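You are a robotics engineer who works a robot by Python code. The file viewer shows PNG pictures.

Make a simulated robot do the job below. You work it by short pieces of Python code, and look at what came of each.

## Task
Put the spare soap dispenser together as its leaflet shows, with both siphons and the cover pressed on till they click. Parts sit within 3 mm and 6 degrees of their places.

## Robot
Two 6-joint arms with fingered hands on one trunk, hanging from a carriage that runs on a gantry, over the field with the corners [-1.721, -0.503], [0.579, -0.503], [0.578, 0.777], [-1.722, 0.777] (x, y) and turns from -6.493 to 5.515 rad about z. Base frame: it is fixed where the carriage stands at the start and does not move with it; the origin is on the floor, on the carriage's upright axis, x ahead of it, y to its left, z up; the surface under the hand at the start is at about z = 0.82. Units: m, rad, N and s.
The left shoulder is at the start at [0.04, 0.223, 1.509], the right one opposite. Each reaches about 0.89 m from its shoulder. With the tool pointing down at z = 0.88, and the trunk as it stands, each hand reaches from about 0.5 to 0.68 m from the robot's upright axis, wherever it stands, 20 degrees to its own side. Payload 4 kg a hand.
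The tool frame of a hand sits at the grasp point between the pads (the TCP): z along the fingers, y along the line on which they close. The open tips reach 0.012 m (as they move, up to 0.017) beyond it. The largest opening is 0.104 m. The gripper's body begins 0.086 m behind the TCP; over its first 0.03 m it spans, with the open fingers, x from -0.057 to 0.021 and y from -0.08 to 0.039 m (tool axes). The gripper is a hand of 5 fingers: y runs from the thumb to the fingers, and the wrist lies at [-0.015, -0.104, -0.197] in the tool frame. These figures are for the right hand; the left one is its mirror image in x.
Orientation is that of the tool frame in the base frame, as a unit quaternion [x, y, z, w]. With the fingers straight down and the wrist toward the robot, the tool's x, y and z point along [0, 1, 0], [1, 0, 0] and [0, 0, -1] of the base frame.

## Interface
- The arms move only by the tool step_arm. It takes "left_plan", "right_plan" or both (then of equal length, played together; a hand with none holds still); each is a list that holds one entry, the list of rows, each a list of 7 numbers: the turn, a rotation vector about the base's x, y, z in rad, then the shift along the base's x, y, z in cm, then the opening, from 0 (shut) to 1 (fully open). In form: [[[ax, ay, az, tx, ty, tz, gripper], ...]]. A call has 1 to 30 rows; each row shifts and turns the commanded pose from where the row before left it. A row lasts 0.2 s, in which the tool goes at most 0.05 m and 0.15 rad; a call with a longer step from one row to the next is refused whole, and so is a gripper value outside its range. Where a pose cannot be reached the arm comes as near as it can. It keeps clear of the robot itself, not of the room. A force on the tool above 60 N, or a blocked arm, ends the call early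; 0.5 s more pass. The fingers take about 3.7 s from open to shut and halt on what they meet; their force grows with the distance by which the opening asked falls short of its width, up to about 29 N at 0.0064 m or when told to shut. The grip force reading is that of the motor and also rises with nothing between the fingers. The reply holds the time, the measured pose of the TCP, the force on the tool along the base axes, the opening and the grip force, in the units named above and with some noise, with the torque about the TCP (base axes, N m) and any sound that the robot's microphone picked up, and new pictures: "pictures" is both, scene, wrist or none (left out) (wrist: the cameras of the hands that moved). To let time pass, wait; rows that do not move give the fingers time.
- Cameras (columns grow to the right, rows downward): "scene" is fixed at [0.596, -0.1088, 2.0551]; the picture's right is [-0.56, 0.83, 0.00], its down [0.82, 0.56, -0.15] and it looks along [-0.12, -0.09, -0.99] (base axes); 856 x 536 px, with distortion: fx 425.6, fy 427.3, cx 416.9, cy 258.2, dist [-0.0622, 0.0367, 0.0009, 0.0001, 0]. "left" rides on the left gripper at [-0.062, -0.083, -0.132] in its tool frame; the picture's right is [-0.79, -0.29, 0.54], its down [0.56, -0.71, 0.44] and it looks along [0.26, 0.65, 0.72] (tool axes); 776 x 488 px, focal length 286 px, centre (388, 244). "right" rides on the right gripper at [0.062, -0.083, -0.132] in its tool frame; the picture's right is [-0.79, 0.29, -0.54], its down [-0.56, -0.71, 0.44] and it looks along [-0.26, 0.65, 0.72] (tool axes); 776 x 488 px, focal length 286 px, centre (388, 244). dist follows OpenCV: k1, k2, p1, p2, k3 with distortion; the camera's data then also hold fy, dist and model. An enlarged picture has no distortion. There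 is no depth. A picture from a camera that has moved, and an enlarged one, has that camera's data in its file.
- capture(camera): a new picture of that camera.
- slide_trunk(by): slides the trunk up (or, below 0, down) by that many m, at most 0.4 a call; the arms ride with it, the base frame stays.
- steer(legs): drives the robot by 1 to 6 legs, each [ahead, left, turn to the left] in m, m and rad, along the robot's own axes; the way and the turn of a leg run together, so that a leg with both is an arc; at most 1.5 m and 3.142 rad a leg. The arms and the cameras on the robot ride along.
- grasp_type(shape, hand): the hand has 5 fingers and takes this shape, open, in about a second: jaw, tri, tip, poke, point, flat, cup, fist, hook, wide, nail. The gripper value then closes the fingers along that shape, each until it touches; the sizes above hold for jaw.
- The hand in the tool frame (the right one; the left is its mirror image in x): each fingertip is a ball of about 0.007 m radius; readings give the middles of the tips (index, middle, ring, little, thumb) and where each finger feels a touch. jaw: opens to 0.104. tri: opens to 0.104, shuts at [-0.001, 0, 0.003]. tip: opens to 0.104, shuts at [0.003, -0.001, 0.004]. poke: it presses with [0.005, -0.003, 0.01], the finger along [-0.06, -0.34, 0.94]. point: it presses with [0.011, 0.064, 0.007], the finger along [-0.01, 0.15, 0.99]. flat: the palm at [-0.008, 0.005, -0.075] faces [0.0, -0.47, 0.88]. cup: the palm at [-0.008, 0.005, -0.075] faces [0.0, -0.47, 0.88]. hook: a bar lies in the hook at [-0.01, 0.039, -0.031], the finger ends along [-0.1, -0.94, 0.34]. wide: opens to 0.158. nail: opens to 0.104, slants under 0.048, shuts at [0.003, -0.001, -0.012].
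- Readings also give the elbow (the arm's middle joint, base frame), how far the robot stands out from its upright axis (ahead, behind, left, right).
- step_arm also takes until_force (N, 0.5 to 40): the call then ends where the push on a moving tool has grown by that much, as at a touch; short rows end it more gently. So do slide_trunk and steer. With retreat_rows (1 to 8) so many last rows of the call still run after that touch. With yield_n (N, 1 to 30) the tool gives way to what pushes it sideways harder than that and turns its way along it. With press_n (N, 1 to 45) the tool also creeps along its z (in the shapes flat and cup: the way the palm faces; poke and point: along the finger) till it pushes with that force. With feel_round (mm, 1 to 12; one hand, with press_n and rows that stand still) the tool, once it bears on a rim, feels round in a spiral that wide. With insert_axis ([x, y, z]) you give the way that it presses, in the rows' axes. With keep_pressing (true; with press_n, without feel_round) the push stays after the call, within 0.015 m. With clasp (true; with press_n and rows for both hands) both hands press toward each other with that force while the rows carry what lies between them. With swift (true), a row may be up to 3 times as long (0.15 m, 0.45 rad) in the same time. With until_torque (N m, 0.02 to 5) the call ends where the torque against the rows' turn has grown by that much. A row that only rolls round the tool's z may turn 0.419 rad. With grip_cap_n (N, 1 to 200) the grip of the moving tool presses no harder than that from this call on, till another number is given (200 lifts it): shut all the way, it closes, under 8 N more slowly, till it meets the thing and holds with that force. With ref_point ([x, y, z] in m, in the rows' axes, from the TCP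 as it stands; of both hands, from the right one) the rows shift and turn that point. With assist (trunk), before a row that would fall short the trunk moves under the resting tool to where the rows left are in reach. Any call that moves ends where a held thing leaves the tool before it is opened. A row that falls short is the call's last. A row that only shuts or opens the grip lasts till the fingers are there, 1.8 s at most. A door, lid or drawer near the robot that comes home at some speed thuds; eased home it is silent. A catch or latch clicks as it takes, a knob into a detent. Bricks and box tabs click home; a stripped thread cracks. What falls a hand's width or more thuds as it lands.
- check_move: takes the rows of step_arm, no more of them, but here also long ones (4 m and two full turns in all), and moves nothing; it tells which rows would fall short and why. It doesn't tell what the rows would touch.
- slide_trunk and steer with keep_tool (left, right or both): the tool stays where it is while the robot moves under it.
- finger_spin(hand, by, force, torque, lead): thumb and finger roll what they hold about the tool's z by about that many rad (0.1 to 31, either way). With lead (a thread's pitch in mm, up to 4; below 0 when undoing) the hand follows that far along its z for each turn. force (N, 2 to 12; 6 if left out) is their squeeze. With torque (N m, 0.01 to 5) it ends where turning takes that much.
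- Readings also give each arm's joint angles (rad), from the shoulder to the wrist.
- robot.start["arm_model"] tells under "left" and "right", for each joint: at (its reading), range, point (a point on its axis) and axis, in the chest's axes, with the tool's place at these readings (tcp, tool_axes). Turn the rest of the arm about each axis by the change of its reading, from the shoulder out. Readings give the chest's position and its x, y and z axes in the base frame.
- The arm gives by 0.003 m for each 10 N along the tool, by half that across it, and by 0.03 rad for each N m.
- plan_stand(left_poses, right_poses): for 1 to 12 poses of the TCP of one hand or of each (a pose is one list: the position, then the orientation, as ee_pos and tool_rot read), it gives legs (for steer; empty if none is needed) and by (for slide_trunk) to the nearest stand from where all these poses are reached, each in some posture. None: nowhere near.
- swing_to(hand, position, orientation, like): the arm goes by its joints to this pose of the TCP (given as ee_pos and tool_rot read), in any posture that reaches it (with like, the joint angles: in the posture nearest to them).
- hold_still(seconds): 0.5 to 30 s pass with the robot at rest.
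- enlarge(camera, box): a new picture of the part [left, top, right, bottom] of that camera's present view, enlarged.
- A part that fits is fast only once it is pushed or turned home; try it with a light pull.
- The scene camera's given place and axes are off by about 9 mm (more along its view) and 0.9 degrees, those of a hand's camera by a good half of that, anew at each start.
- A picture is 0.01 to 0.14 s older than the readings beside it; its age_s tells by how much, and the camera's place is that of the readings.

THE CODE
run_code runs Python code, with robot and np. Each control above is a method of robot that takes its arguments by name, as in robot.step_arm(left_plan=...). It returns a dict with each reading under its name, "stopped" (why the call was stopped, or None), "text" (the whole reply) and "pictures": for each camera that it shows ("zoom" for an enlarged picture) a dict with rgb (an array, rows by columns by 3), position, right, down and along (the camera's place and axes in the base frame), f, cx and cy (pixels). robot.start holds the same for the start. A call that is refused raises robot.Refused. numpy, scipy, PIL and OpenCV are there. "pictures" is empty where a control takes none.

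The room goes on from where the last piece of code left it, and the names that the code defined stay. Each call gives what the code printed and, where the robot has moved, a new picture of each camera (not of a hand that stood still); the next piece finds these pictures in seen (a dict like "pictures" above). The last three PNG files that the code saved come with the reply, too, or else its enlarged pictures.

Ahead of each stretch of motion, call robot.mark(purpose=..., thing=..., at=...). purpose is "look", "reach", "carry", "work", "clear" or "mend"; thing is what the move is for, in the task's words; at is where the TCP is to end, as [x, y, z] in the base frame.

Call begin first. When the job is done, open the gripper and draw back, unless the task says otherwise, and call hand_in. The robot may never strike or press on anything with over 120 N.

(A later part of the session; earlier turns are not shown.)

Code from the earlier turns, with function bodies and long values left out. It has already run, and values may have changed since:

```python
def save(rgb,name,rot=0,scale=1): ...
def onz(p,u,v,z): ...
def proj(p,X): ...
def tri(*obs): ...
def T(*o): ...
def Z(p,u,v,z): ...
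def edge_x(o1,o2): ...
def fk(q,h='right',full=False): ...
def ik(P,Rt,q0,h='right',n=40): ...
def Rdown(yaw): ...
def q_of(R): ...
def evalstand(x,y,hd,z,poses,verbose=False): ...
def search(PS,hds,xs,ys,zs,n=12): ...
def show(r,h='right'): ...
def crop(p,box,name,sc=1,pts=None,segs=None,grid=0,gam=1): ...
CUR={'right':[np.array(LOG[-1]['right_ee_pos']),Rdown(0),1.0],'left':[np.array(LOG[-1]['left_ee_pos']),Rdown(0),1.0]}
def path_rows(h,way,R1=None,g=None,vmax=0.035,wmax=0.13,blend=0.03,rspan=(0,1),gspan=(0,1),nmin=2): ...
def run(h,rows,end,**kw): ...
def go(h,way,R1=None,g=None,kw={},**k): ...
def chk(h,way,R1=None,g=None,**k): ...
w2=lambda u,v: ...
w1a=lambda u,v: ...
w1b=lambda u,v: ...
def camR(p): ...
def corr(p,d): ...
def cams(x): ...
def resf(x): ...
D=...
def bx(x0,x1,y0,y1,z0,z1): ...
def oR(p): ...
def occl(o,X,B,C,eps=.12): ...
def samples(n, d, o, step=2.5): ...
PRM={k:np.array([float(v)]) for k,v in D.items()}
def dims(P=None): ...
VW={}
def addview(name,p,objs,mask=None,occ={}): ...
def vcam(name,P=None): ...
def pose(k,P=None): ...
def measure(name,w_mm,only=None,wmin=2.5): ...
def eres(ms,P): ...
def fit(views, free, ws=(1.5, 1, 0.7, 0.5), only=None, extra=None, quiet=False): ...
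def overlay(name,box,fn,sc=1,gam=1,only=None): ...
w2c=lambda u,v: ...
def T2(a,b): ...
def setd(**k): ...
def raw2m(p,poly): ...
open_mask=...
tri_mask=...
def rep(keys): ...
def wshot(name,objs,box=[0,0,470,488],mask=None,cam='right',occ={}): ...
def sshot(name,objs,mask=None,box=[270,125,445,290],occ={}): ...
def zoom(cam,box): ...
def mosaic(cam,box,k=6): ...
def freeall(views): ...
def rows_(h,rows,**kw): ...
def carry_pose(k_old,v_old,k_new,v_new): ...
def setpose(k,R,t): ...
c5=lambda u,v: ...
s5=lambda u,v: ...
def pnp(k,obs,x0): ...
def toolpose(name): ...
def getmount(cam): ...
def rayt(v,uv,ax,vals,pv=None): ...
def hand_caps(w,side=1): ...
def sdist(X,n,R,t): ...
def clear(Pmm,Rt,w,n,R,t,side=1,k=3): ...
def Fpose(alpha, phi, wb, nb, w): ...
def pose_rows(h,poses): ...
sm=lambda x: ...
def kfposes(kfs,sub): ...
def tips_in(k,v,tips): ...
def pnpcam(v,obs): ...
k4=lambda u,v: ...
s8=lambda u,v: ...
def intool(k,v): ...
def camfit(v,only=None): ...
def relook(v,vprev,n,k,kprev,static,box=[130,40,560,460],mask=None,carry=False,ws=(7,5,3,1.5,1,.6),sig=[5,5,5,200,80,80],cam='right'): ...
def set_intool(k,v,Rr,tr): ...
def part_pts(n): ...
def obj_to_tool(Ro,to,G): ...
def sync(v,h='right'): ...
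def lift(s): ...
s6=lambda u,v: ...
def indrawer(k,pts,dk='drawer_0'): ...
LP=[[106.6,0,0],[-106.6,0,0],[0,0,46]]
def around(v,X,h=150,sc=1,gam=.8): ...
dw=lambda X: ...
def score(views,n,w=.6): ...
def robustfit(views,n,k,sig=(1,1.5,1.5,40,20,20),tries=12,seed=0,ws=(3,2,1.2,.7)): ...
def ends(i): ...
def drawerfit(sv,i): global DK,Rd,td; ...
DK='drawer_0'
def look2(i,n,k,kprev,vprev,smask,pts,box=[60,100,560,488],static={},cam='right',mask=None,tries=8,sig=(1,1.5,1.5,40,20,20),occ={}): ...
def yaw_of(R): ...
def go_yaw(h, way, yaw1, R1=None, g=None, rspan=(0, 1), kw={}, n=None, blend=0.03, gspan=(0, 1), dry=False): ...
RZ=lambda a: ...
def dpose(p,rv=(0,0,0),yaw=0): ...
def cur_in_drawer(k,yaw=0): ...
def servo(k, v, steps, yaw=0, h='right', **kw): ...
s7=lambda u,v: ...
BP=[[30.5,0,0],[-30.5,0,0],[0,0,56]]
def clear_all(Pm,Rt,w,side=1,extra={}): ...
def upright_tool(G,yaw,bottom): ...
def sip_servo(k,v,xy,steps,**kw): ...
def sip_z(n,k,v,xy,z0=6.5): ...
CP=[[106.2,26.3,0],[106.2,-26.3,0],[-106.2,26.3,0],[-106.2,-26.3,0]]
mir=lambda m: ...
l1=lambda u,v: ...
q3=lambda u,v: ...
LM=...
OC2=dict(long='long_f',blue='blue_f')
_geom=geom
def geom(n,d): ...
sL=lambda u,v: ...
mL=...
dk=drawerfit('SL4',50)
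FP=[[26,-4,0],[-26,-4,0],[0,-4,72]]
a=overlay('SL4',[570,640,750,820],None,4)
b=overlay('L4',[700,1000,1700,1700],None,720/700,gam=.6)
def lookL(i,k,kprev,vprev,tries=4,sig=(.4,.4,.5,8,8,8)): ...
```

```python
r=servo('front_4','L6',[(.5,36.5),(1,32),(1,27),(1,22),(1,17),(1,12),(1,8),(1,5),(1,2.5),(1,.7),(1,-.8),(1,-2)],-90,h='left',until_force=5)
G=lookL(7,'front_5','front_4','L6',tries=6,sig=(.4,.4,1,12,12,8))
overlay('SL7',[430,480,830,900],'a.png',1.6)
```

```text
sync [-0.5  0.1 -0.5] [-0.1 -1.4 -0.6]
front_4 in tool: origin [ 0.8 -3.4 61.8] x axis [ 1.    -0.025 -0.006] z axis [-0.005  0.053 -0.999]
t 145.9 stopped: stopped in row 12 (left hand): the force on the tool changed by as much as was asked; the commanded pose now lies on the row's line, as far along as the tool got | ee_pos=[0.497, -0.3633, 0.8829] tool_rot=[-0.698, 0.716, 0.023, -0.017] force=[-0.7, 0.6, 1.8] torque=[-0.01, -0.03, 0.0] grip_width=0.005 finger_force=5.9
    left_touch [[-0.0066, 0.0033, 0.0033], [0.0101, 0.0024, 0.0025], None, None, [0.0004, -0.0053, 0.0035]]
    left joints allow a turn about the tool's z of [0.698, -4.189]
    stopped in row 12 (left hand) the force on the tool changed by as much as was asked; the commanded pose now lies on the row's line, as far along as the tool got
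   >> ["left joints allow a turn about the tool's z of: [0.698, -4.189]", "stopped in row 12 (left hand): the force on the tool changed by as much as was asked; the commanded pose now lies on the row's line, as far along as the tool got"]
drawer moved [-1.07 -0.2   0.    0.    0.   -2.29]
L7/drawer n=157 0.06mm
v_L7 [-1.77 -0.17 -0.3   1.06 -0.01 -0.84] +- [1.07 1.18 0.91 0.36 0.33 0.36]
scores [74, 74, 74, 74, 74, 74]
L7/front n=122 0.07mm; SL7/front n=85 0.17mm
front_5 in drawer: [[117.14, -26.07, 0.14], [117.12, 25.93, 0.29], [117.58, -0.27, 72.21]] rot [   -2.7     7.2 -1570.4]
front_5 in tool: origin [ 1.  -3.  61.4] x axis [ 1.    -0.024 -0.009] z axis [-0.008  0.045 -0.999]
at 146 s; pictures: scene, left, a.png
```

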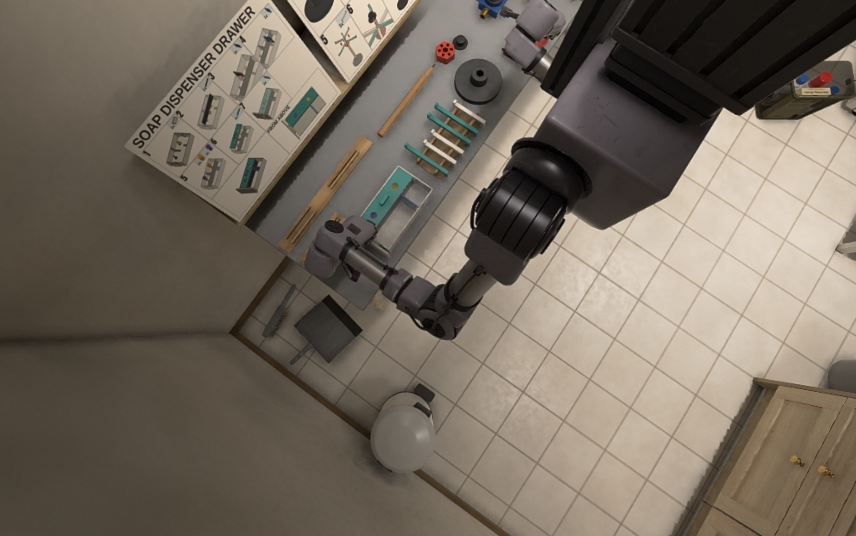

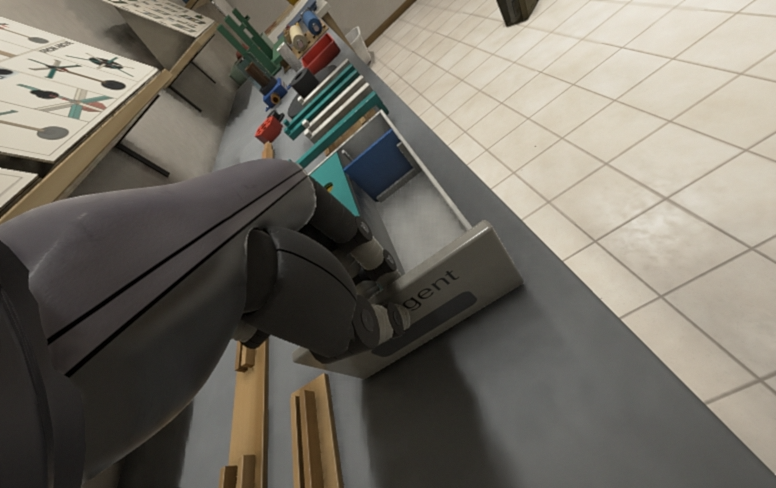

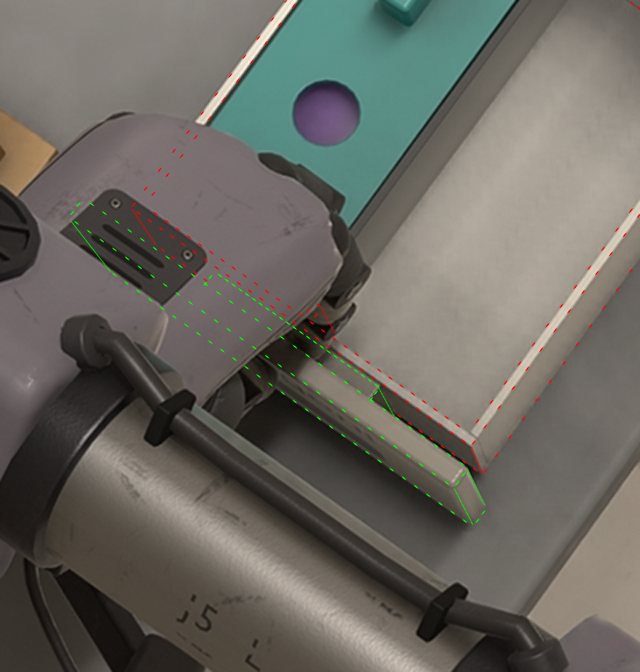

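```python
robot.mark(purpose='clear',thing='front panel',at=[0.63,-0.33,1.02])
r=rows_('left',[[0,0,0,0,0,0,.2]]);P=CUR['left'][0]=np.array(r['left_ee_pos'])
R1=Rdown(-150)
rows,end=path_rows('left',[P+[0,0,.06],[.63,-.33,1.02]],R1,.5,rspan=(.2,1),gspan=(.2,1))
c=robot.check_move(left_plan=[rows])['text'];print(c[:200])
if c.startswith('every row'): r=run('left',rows,end)
setpose('front_f',*pose('front_5'))
FIN=dict(long='long_f',blue='blue_f',cover='cover_f',front='front_f')
SF=sshot('SF',FIN);dk=drawerfit('SF',70)
LF_=wshot('LF',{**FIN,'drawer':dk},[300,100,700,440],[mir(open_mask),mir(tri_mask)],cam='left')
fit(['LF'],{'v_LF':(0,[2,2,2,1.2,1.2,1.2])},ws=(2.5,1.8,1.2,.8,.6),only=['drawer'])
fit(['SF','LF'],{k:[1,1,1,15,15,15] for k in FIN.values()},ws=(1,.6))
for k,pts in [('long_f',LP),('blue_f',BP),('cover_f',CP),('front_f',FP)]: indrawer(k,pts,DK)
crop(SF,[400,200,1060,900],'a.png',1.5)
s0=robot.start['pictures']['scene']['rgb'];s1=robot.capture(camera='scene')['pictures']['scene']['rgb']
save(np.hstack([s0[:320,230:590],s1[:320,230:590]]),'b.png',0,1.6)
```

```text
t 147.3 stopped: None | ee_pos=[0.4969, -0.3634, 0.8825] tool_rot=[-0.698, 0.716, 0.023, -0.017] force=[1.5, 0.1, 0.2] torque=[0.02, 0.02, 0.0] grip_width=0.0205 finger_force=0.1
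    left_mean force [0.0, 0.1, 0.61]
    right_mean force [-0.03, -0.33, -0.25]
    left joints allow a turn about the tool's z of [0.698, -4.189]
   >> ["left joints allow a turn about the tool's z of: [0.698, -4.189]"]
left hand would fall short: row 8 (row 8: joint 4 at its end (1 is at the shoulder); short by 0.008 m and 0.017 rad; the last pose is in reach with the trunk moved by 0.05 m; with assist the robot loo
drawer moved [-1.03 -0.19  0.    0.    0.   -2.09]
LF/drawer n=157 0.06mm
SF/long n=88 0.27mm; SF/blue n=69 0.41mm; SF/cover n=207 0.14mm; SF/front n=124 0.23mm; SF/drawer n=349 0.12mm; LF/long n=20 0.29mm; LF/blue n=75 0.08mm; LF/cover n=21 0.08mm; LF/front n=70 0.09mm; LF/drawer n=157 0.06mm
long_f in drawer: [[106.18, -4.15, 4.56], [-107.02, -4.63, 4.13], [-0.51, -4.48, 50.35]] rot [ 1.9 -2.   2.2]
blue_f in drawer: [[-39.71, 58.64, 3.95], [-38.5, -2.34, 4.53], [-39.72, 28.68, 60.24]] rot [ -16.1   -1.1 1590.7]
cover_f in drawer: [[105.91, -5.57, 45.59], [106.27, -58.17, 45.21], [-106.48, -7.05, 45.26], [-106.12, -59.64, 44.89]] rot [ 7.1 -1.5  6.9]
front_f in drawer: [[116.99, -26.25, 0.21], [117.0, 25.75, 0.18], [117.46, -0.22, 72.19]] rot [   -5.4     4.7 -1571.1]
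at 147 s; pictures: scene, left, a.png, b.png
```

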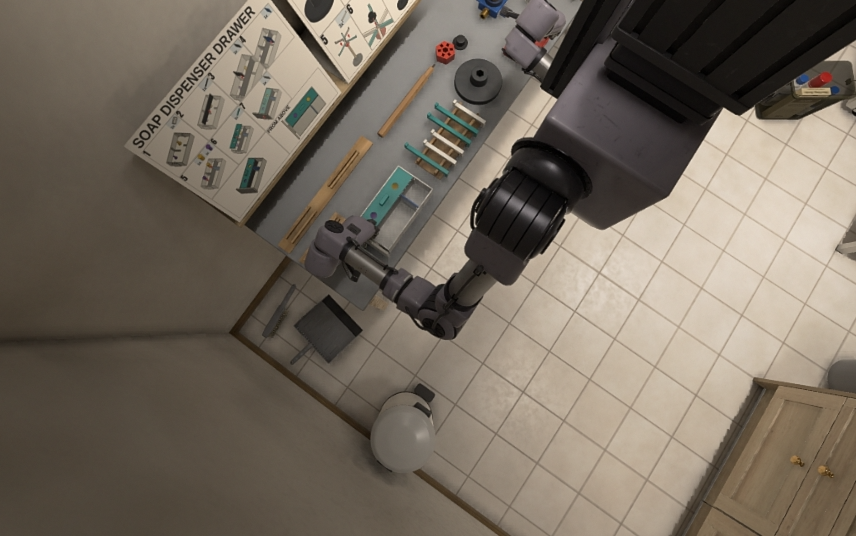

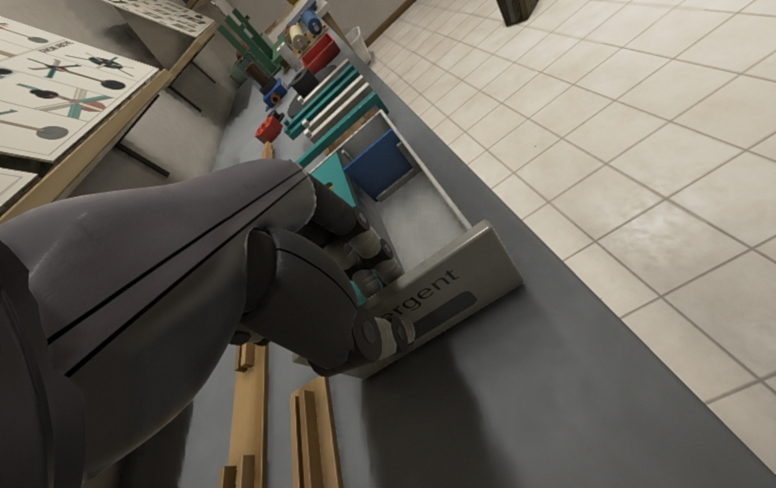

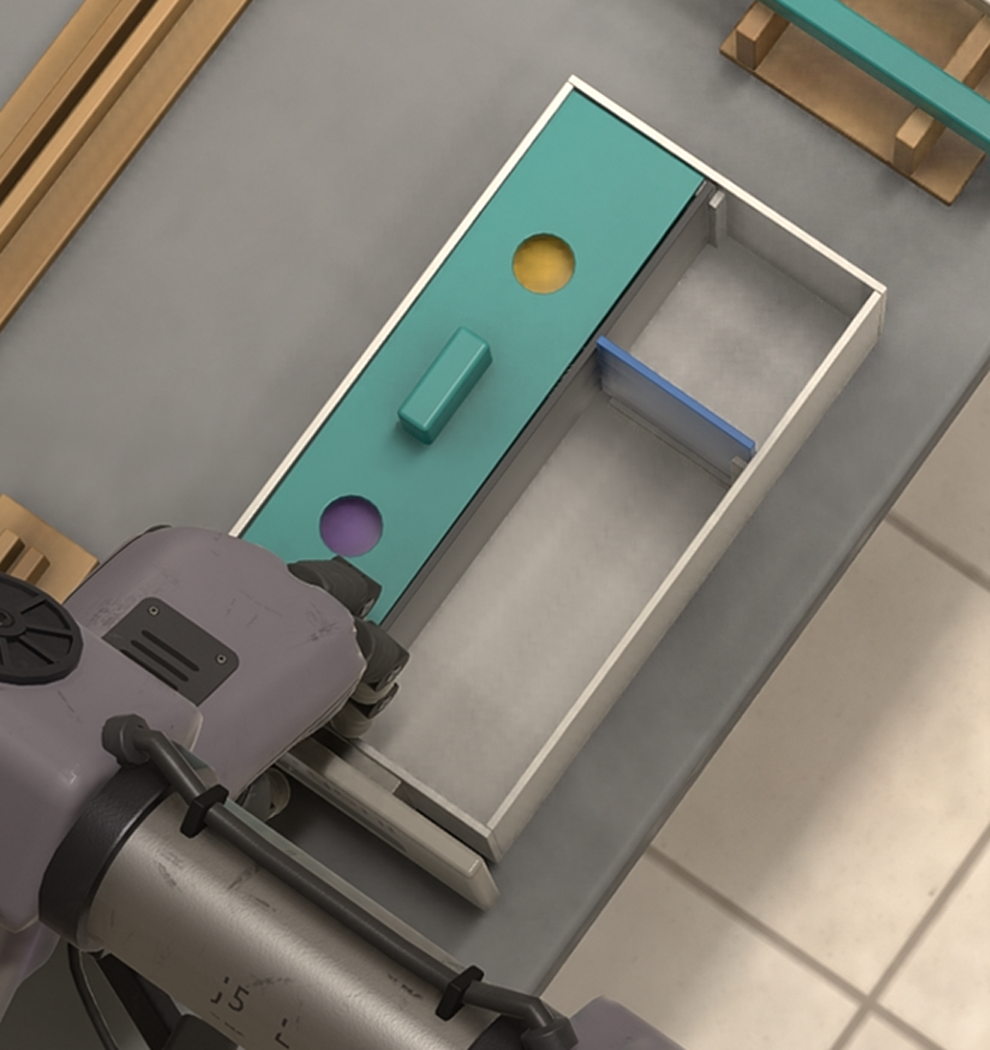

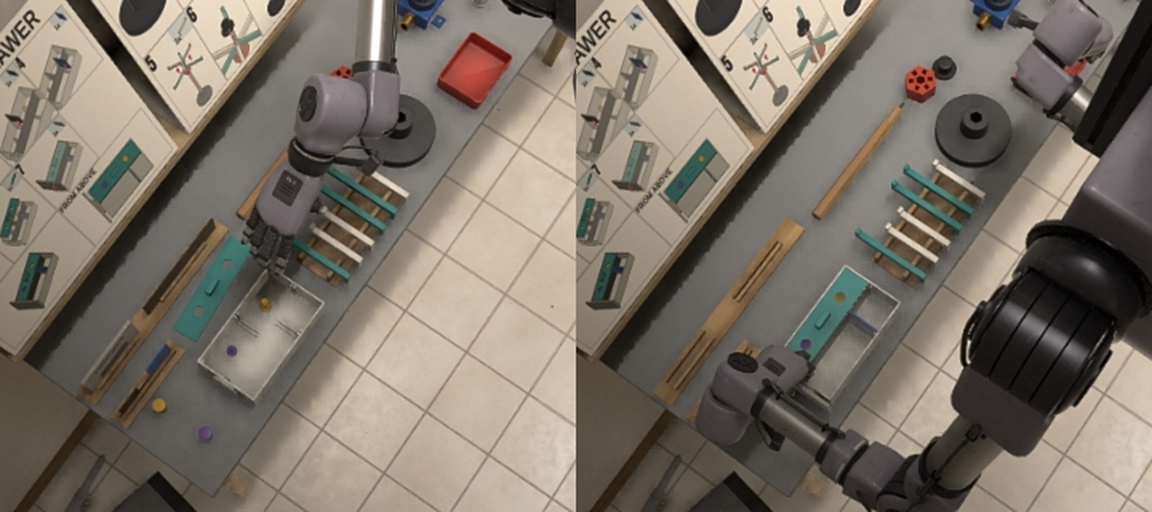

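```python
P=CUR['left'][0]
print(P, CUR['left'][2] if len(CUR['left'])>2 else None)
import inspect
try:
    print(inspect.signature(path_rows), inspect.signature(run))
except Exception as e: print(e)
for tgt,yaw in [([.61,-.43,.99],-120),([.60,-.42,.98],-150),([.58,-.40,.98],-180),([.569,-.44,.99],-90),([.60,-.40,.97],-180),([.62,-.42,1.0],-135)]:
    rows,end=path_rows('left',[P+[0,0,.055],tgt],Rdown(yaw),.5,rspan=(.3,1),gspan=(.3,1))
    print(tgt,yaw,len(rows),robot.check_move(left_plan=[rows])['text'][:200])
```

```text
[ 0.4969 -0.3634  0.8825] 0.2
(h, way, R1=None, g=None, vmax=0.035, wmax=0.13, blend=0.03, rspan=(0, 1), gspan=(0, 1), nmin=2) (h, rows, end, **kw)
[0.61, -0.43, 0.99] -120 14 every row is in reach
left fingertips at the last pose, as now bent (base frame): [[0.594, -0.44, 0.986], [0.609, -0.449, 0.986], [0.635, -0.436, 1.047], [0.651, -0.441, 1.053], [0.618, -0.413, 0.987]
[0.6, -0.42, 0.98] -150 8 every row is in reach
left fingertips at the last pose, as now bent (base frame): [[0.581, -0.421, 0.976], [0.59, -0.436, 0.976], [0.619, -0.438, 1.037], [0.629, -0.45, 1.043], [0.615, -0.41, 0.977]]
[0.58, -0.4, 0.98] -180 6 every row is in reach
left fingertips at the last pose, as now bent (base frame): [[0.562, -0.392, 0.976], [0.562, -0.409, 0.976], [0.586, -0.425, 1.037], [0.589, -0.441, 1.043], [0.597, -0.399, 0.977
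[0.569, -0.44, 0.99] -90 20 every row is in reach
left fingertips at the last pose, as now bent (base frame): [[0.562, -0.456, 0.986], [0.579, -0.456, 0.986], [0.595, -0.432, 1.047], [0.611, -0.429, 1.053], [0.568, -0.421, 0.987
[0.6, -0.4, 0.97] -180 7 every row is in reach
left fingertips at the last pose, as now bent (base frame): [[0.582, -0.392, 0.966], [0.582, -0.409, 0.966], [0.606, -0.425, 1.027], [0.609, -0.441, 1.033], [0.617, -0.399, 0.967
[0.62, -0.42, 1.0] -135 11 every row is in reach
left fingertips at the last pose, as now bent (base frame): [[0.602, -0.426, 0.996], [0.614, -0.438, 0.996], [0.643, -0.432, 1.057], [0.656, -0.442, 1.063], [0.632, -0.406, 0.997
at 147 s; pictures: scene
```

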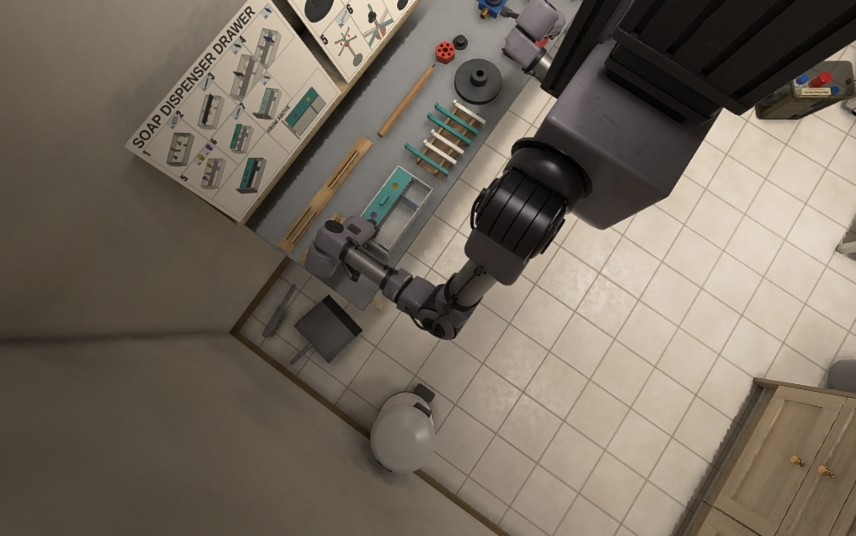

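```python
P=CUR['left'][0]
tgt=[.60,-.41,.98]
rows,end=path_rows('left',[P+[0,0,.06],tgt],Rdown(-170),.5,rspan=(.35,1),gspan=(.35,1),vmax=.025)
t=robot.check_move(left_plan=[rows])['text']; print(t[:100]); print(np.round(rows,2))
if t.startswith('every row'):
    robot.mark(purpose='clear',thing='front panel',at=tgt)
    r=run('left',rows,end)
    print(r['text'][:900] if isinstance(r,dict) else r)
```

```text
every row is in reach
left fingertips at the last pose, as now bent (base frame): [[0.581, -0.405, 0
[[-0.   -0.    0.    0.    0.    0.93  0.2 ]
 [-0.   -0.    0.    0.    0.    1.86  0.2 ]
 [-0.   -0.    0.    0.41 -0.18  2.25  0.2 ]
 [-0.   -0.01  0.03  1.49 -0.68  1.58  0.24]
 [-0.   -0.01  0.04  1.99 -0.9   0.79  0.3 ]
 [-0.   -0.01  0.04  2.01 -0.91  0.73  0.36]
 [-0.   -0.01  0.04  2.01 -0.91  0.73  0.43]
 [-0.   -0.01  0.03  1.61 -0.73  0.58  0.48]
 [-0.   -0.    0.02  0.8  -0.36  0.29  0.5 ]]
t 149.6 stopped: None | ee_pos=[0.6001, -0.4094, 0.9804] tool_rot=[0.767, -0.641, -0.002, -0.001] force=[-1.0, 0.3, 0.5] torque=[0.0, 0.0, -0.03] grip_width=0.0491 finger_force=0.1
    left joints allow a turn about the tool's z of [0.698, -3.491]
   >> ["left joints allow a turn about the tool's z of: [0.698, -3.491]"]
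time_s: 149.6
left_ee_pos: [0.6001, -0.4094, 0.9804]
left_tool_rot: [0.767, -0.641, -0.002, -0.001]
left_force: [-1.0, 0.3, 0.5]
left_torque: [0.0, 0.0, -0.03]
left_grip_width: 0.0491
left_finger_force: 0.1
left_shape: tri
left_fingertips: [[-0.0078, 0.0326, 0.0035], [0.0101, 0.033, 0.0045], [0.0262, -0.0069, -0.0559], [0.0414, -0.0097, -0.0624], [0.0, -0.0336, 0.0028]]
left_joint angles: [-0.07, 0.812, 0.0, 1.651, 1.443, -1.417, -1.388]
left_elbow: [0.6531, -0.0921, 1.2415]
right_ee_pos: [-0.1915, -0.2916, 1.0292]
right_tool_rot: [0.708, -0.706, 0.0, 0.0]
right_force: [0.2, 0.6, 0.7]
right_torque: [0.0, 0.0, -0.01]
right_grip_width: 0.0231
right_finger_force: 0.1
right_shape: tri
right_fingertips: [[0.0069, 0.0178, 0.0037], [-0.0094, 0.0179, 0.0042], [-0.0263, -0.0081, -0.0568], [-0.0419, -0.01, -0.0621], [0.0002, -0.0189, 0.0032]]
right_joint angles: [-0.384, -0.031, 0.0, 2.185, -0.688
at 150 s; pictures: scene, left
```

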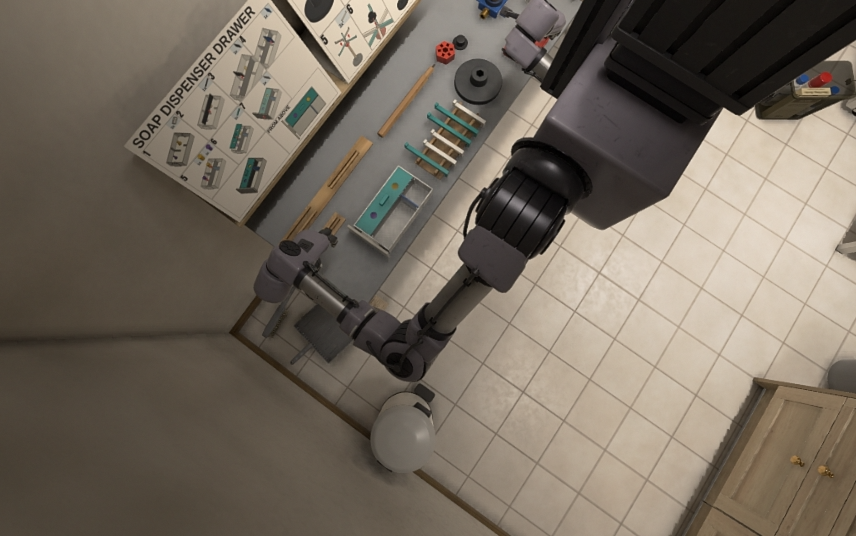

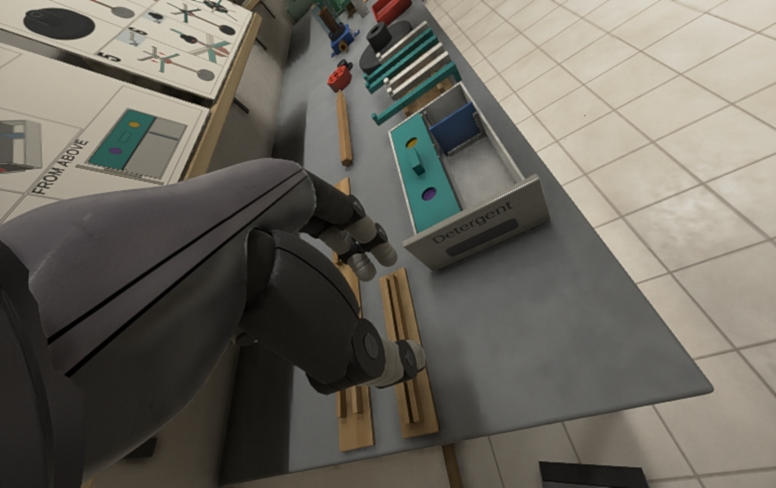

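```python
from PIL import Image
a=robot.enlarge(camera='scene',box=[320,155,470,265])['pictures']['zoom']['rgb']
b=robot.enlarge(camera='scene',box=[230,70,350,200])['pictures']['zoom']['rgb']
c=robot.enlarge(camera='left',box=[340,70,600,280])['pictures']['zoom']['rgb']
Image.fromarray(np.asarray(a,dtype=np.uint8)).save('fa.png');Image.fromarray(np.asarray(b,dtype=np.uint8)).save('fb.png');Image.fromarray(np.asarray(c,dtype=np.uint8)).save('fc.png')
```

```text
at 150 s; pictures: fa.png, fb.png, fc.png
```

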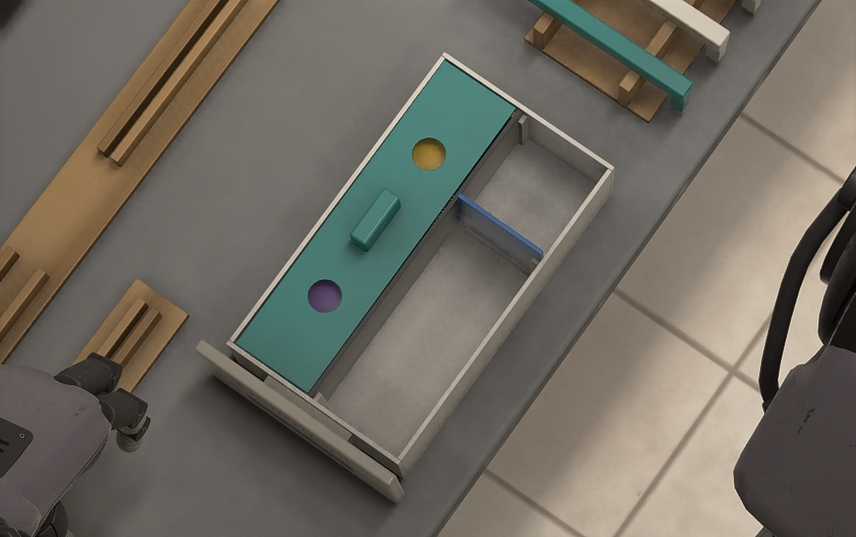

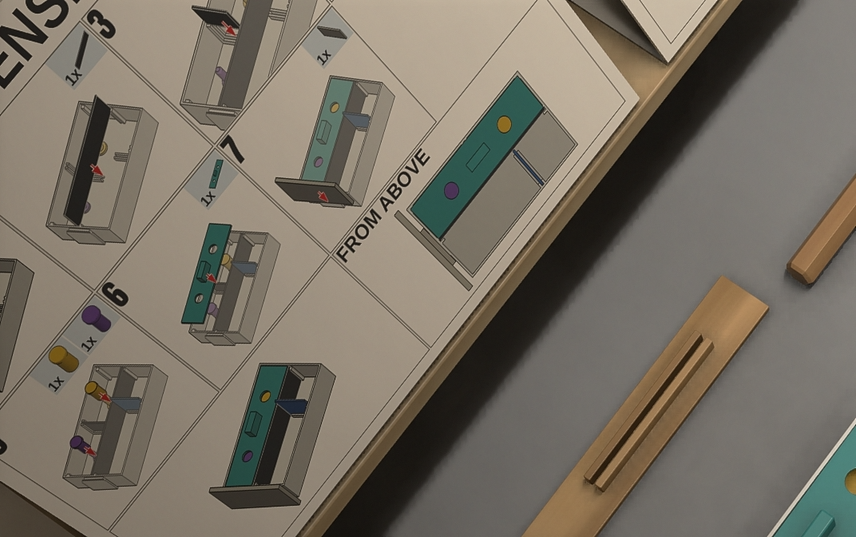

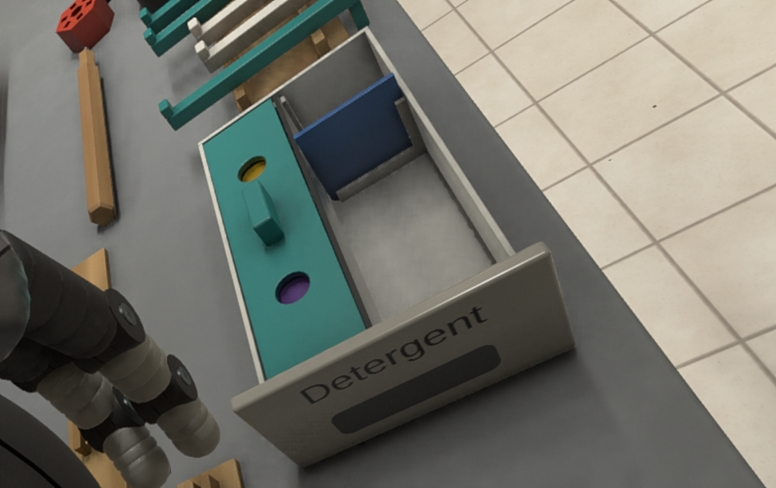

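Request:
hand_in()

```text
Handed in.
```

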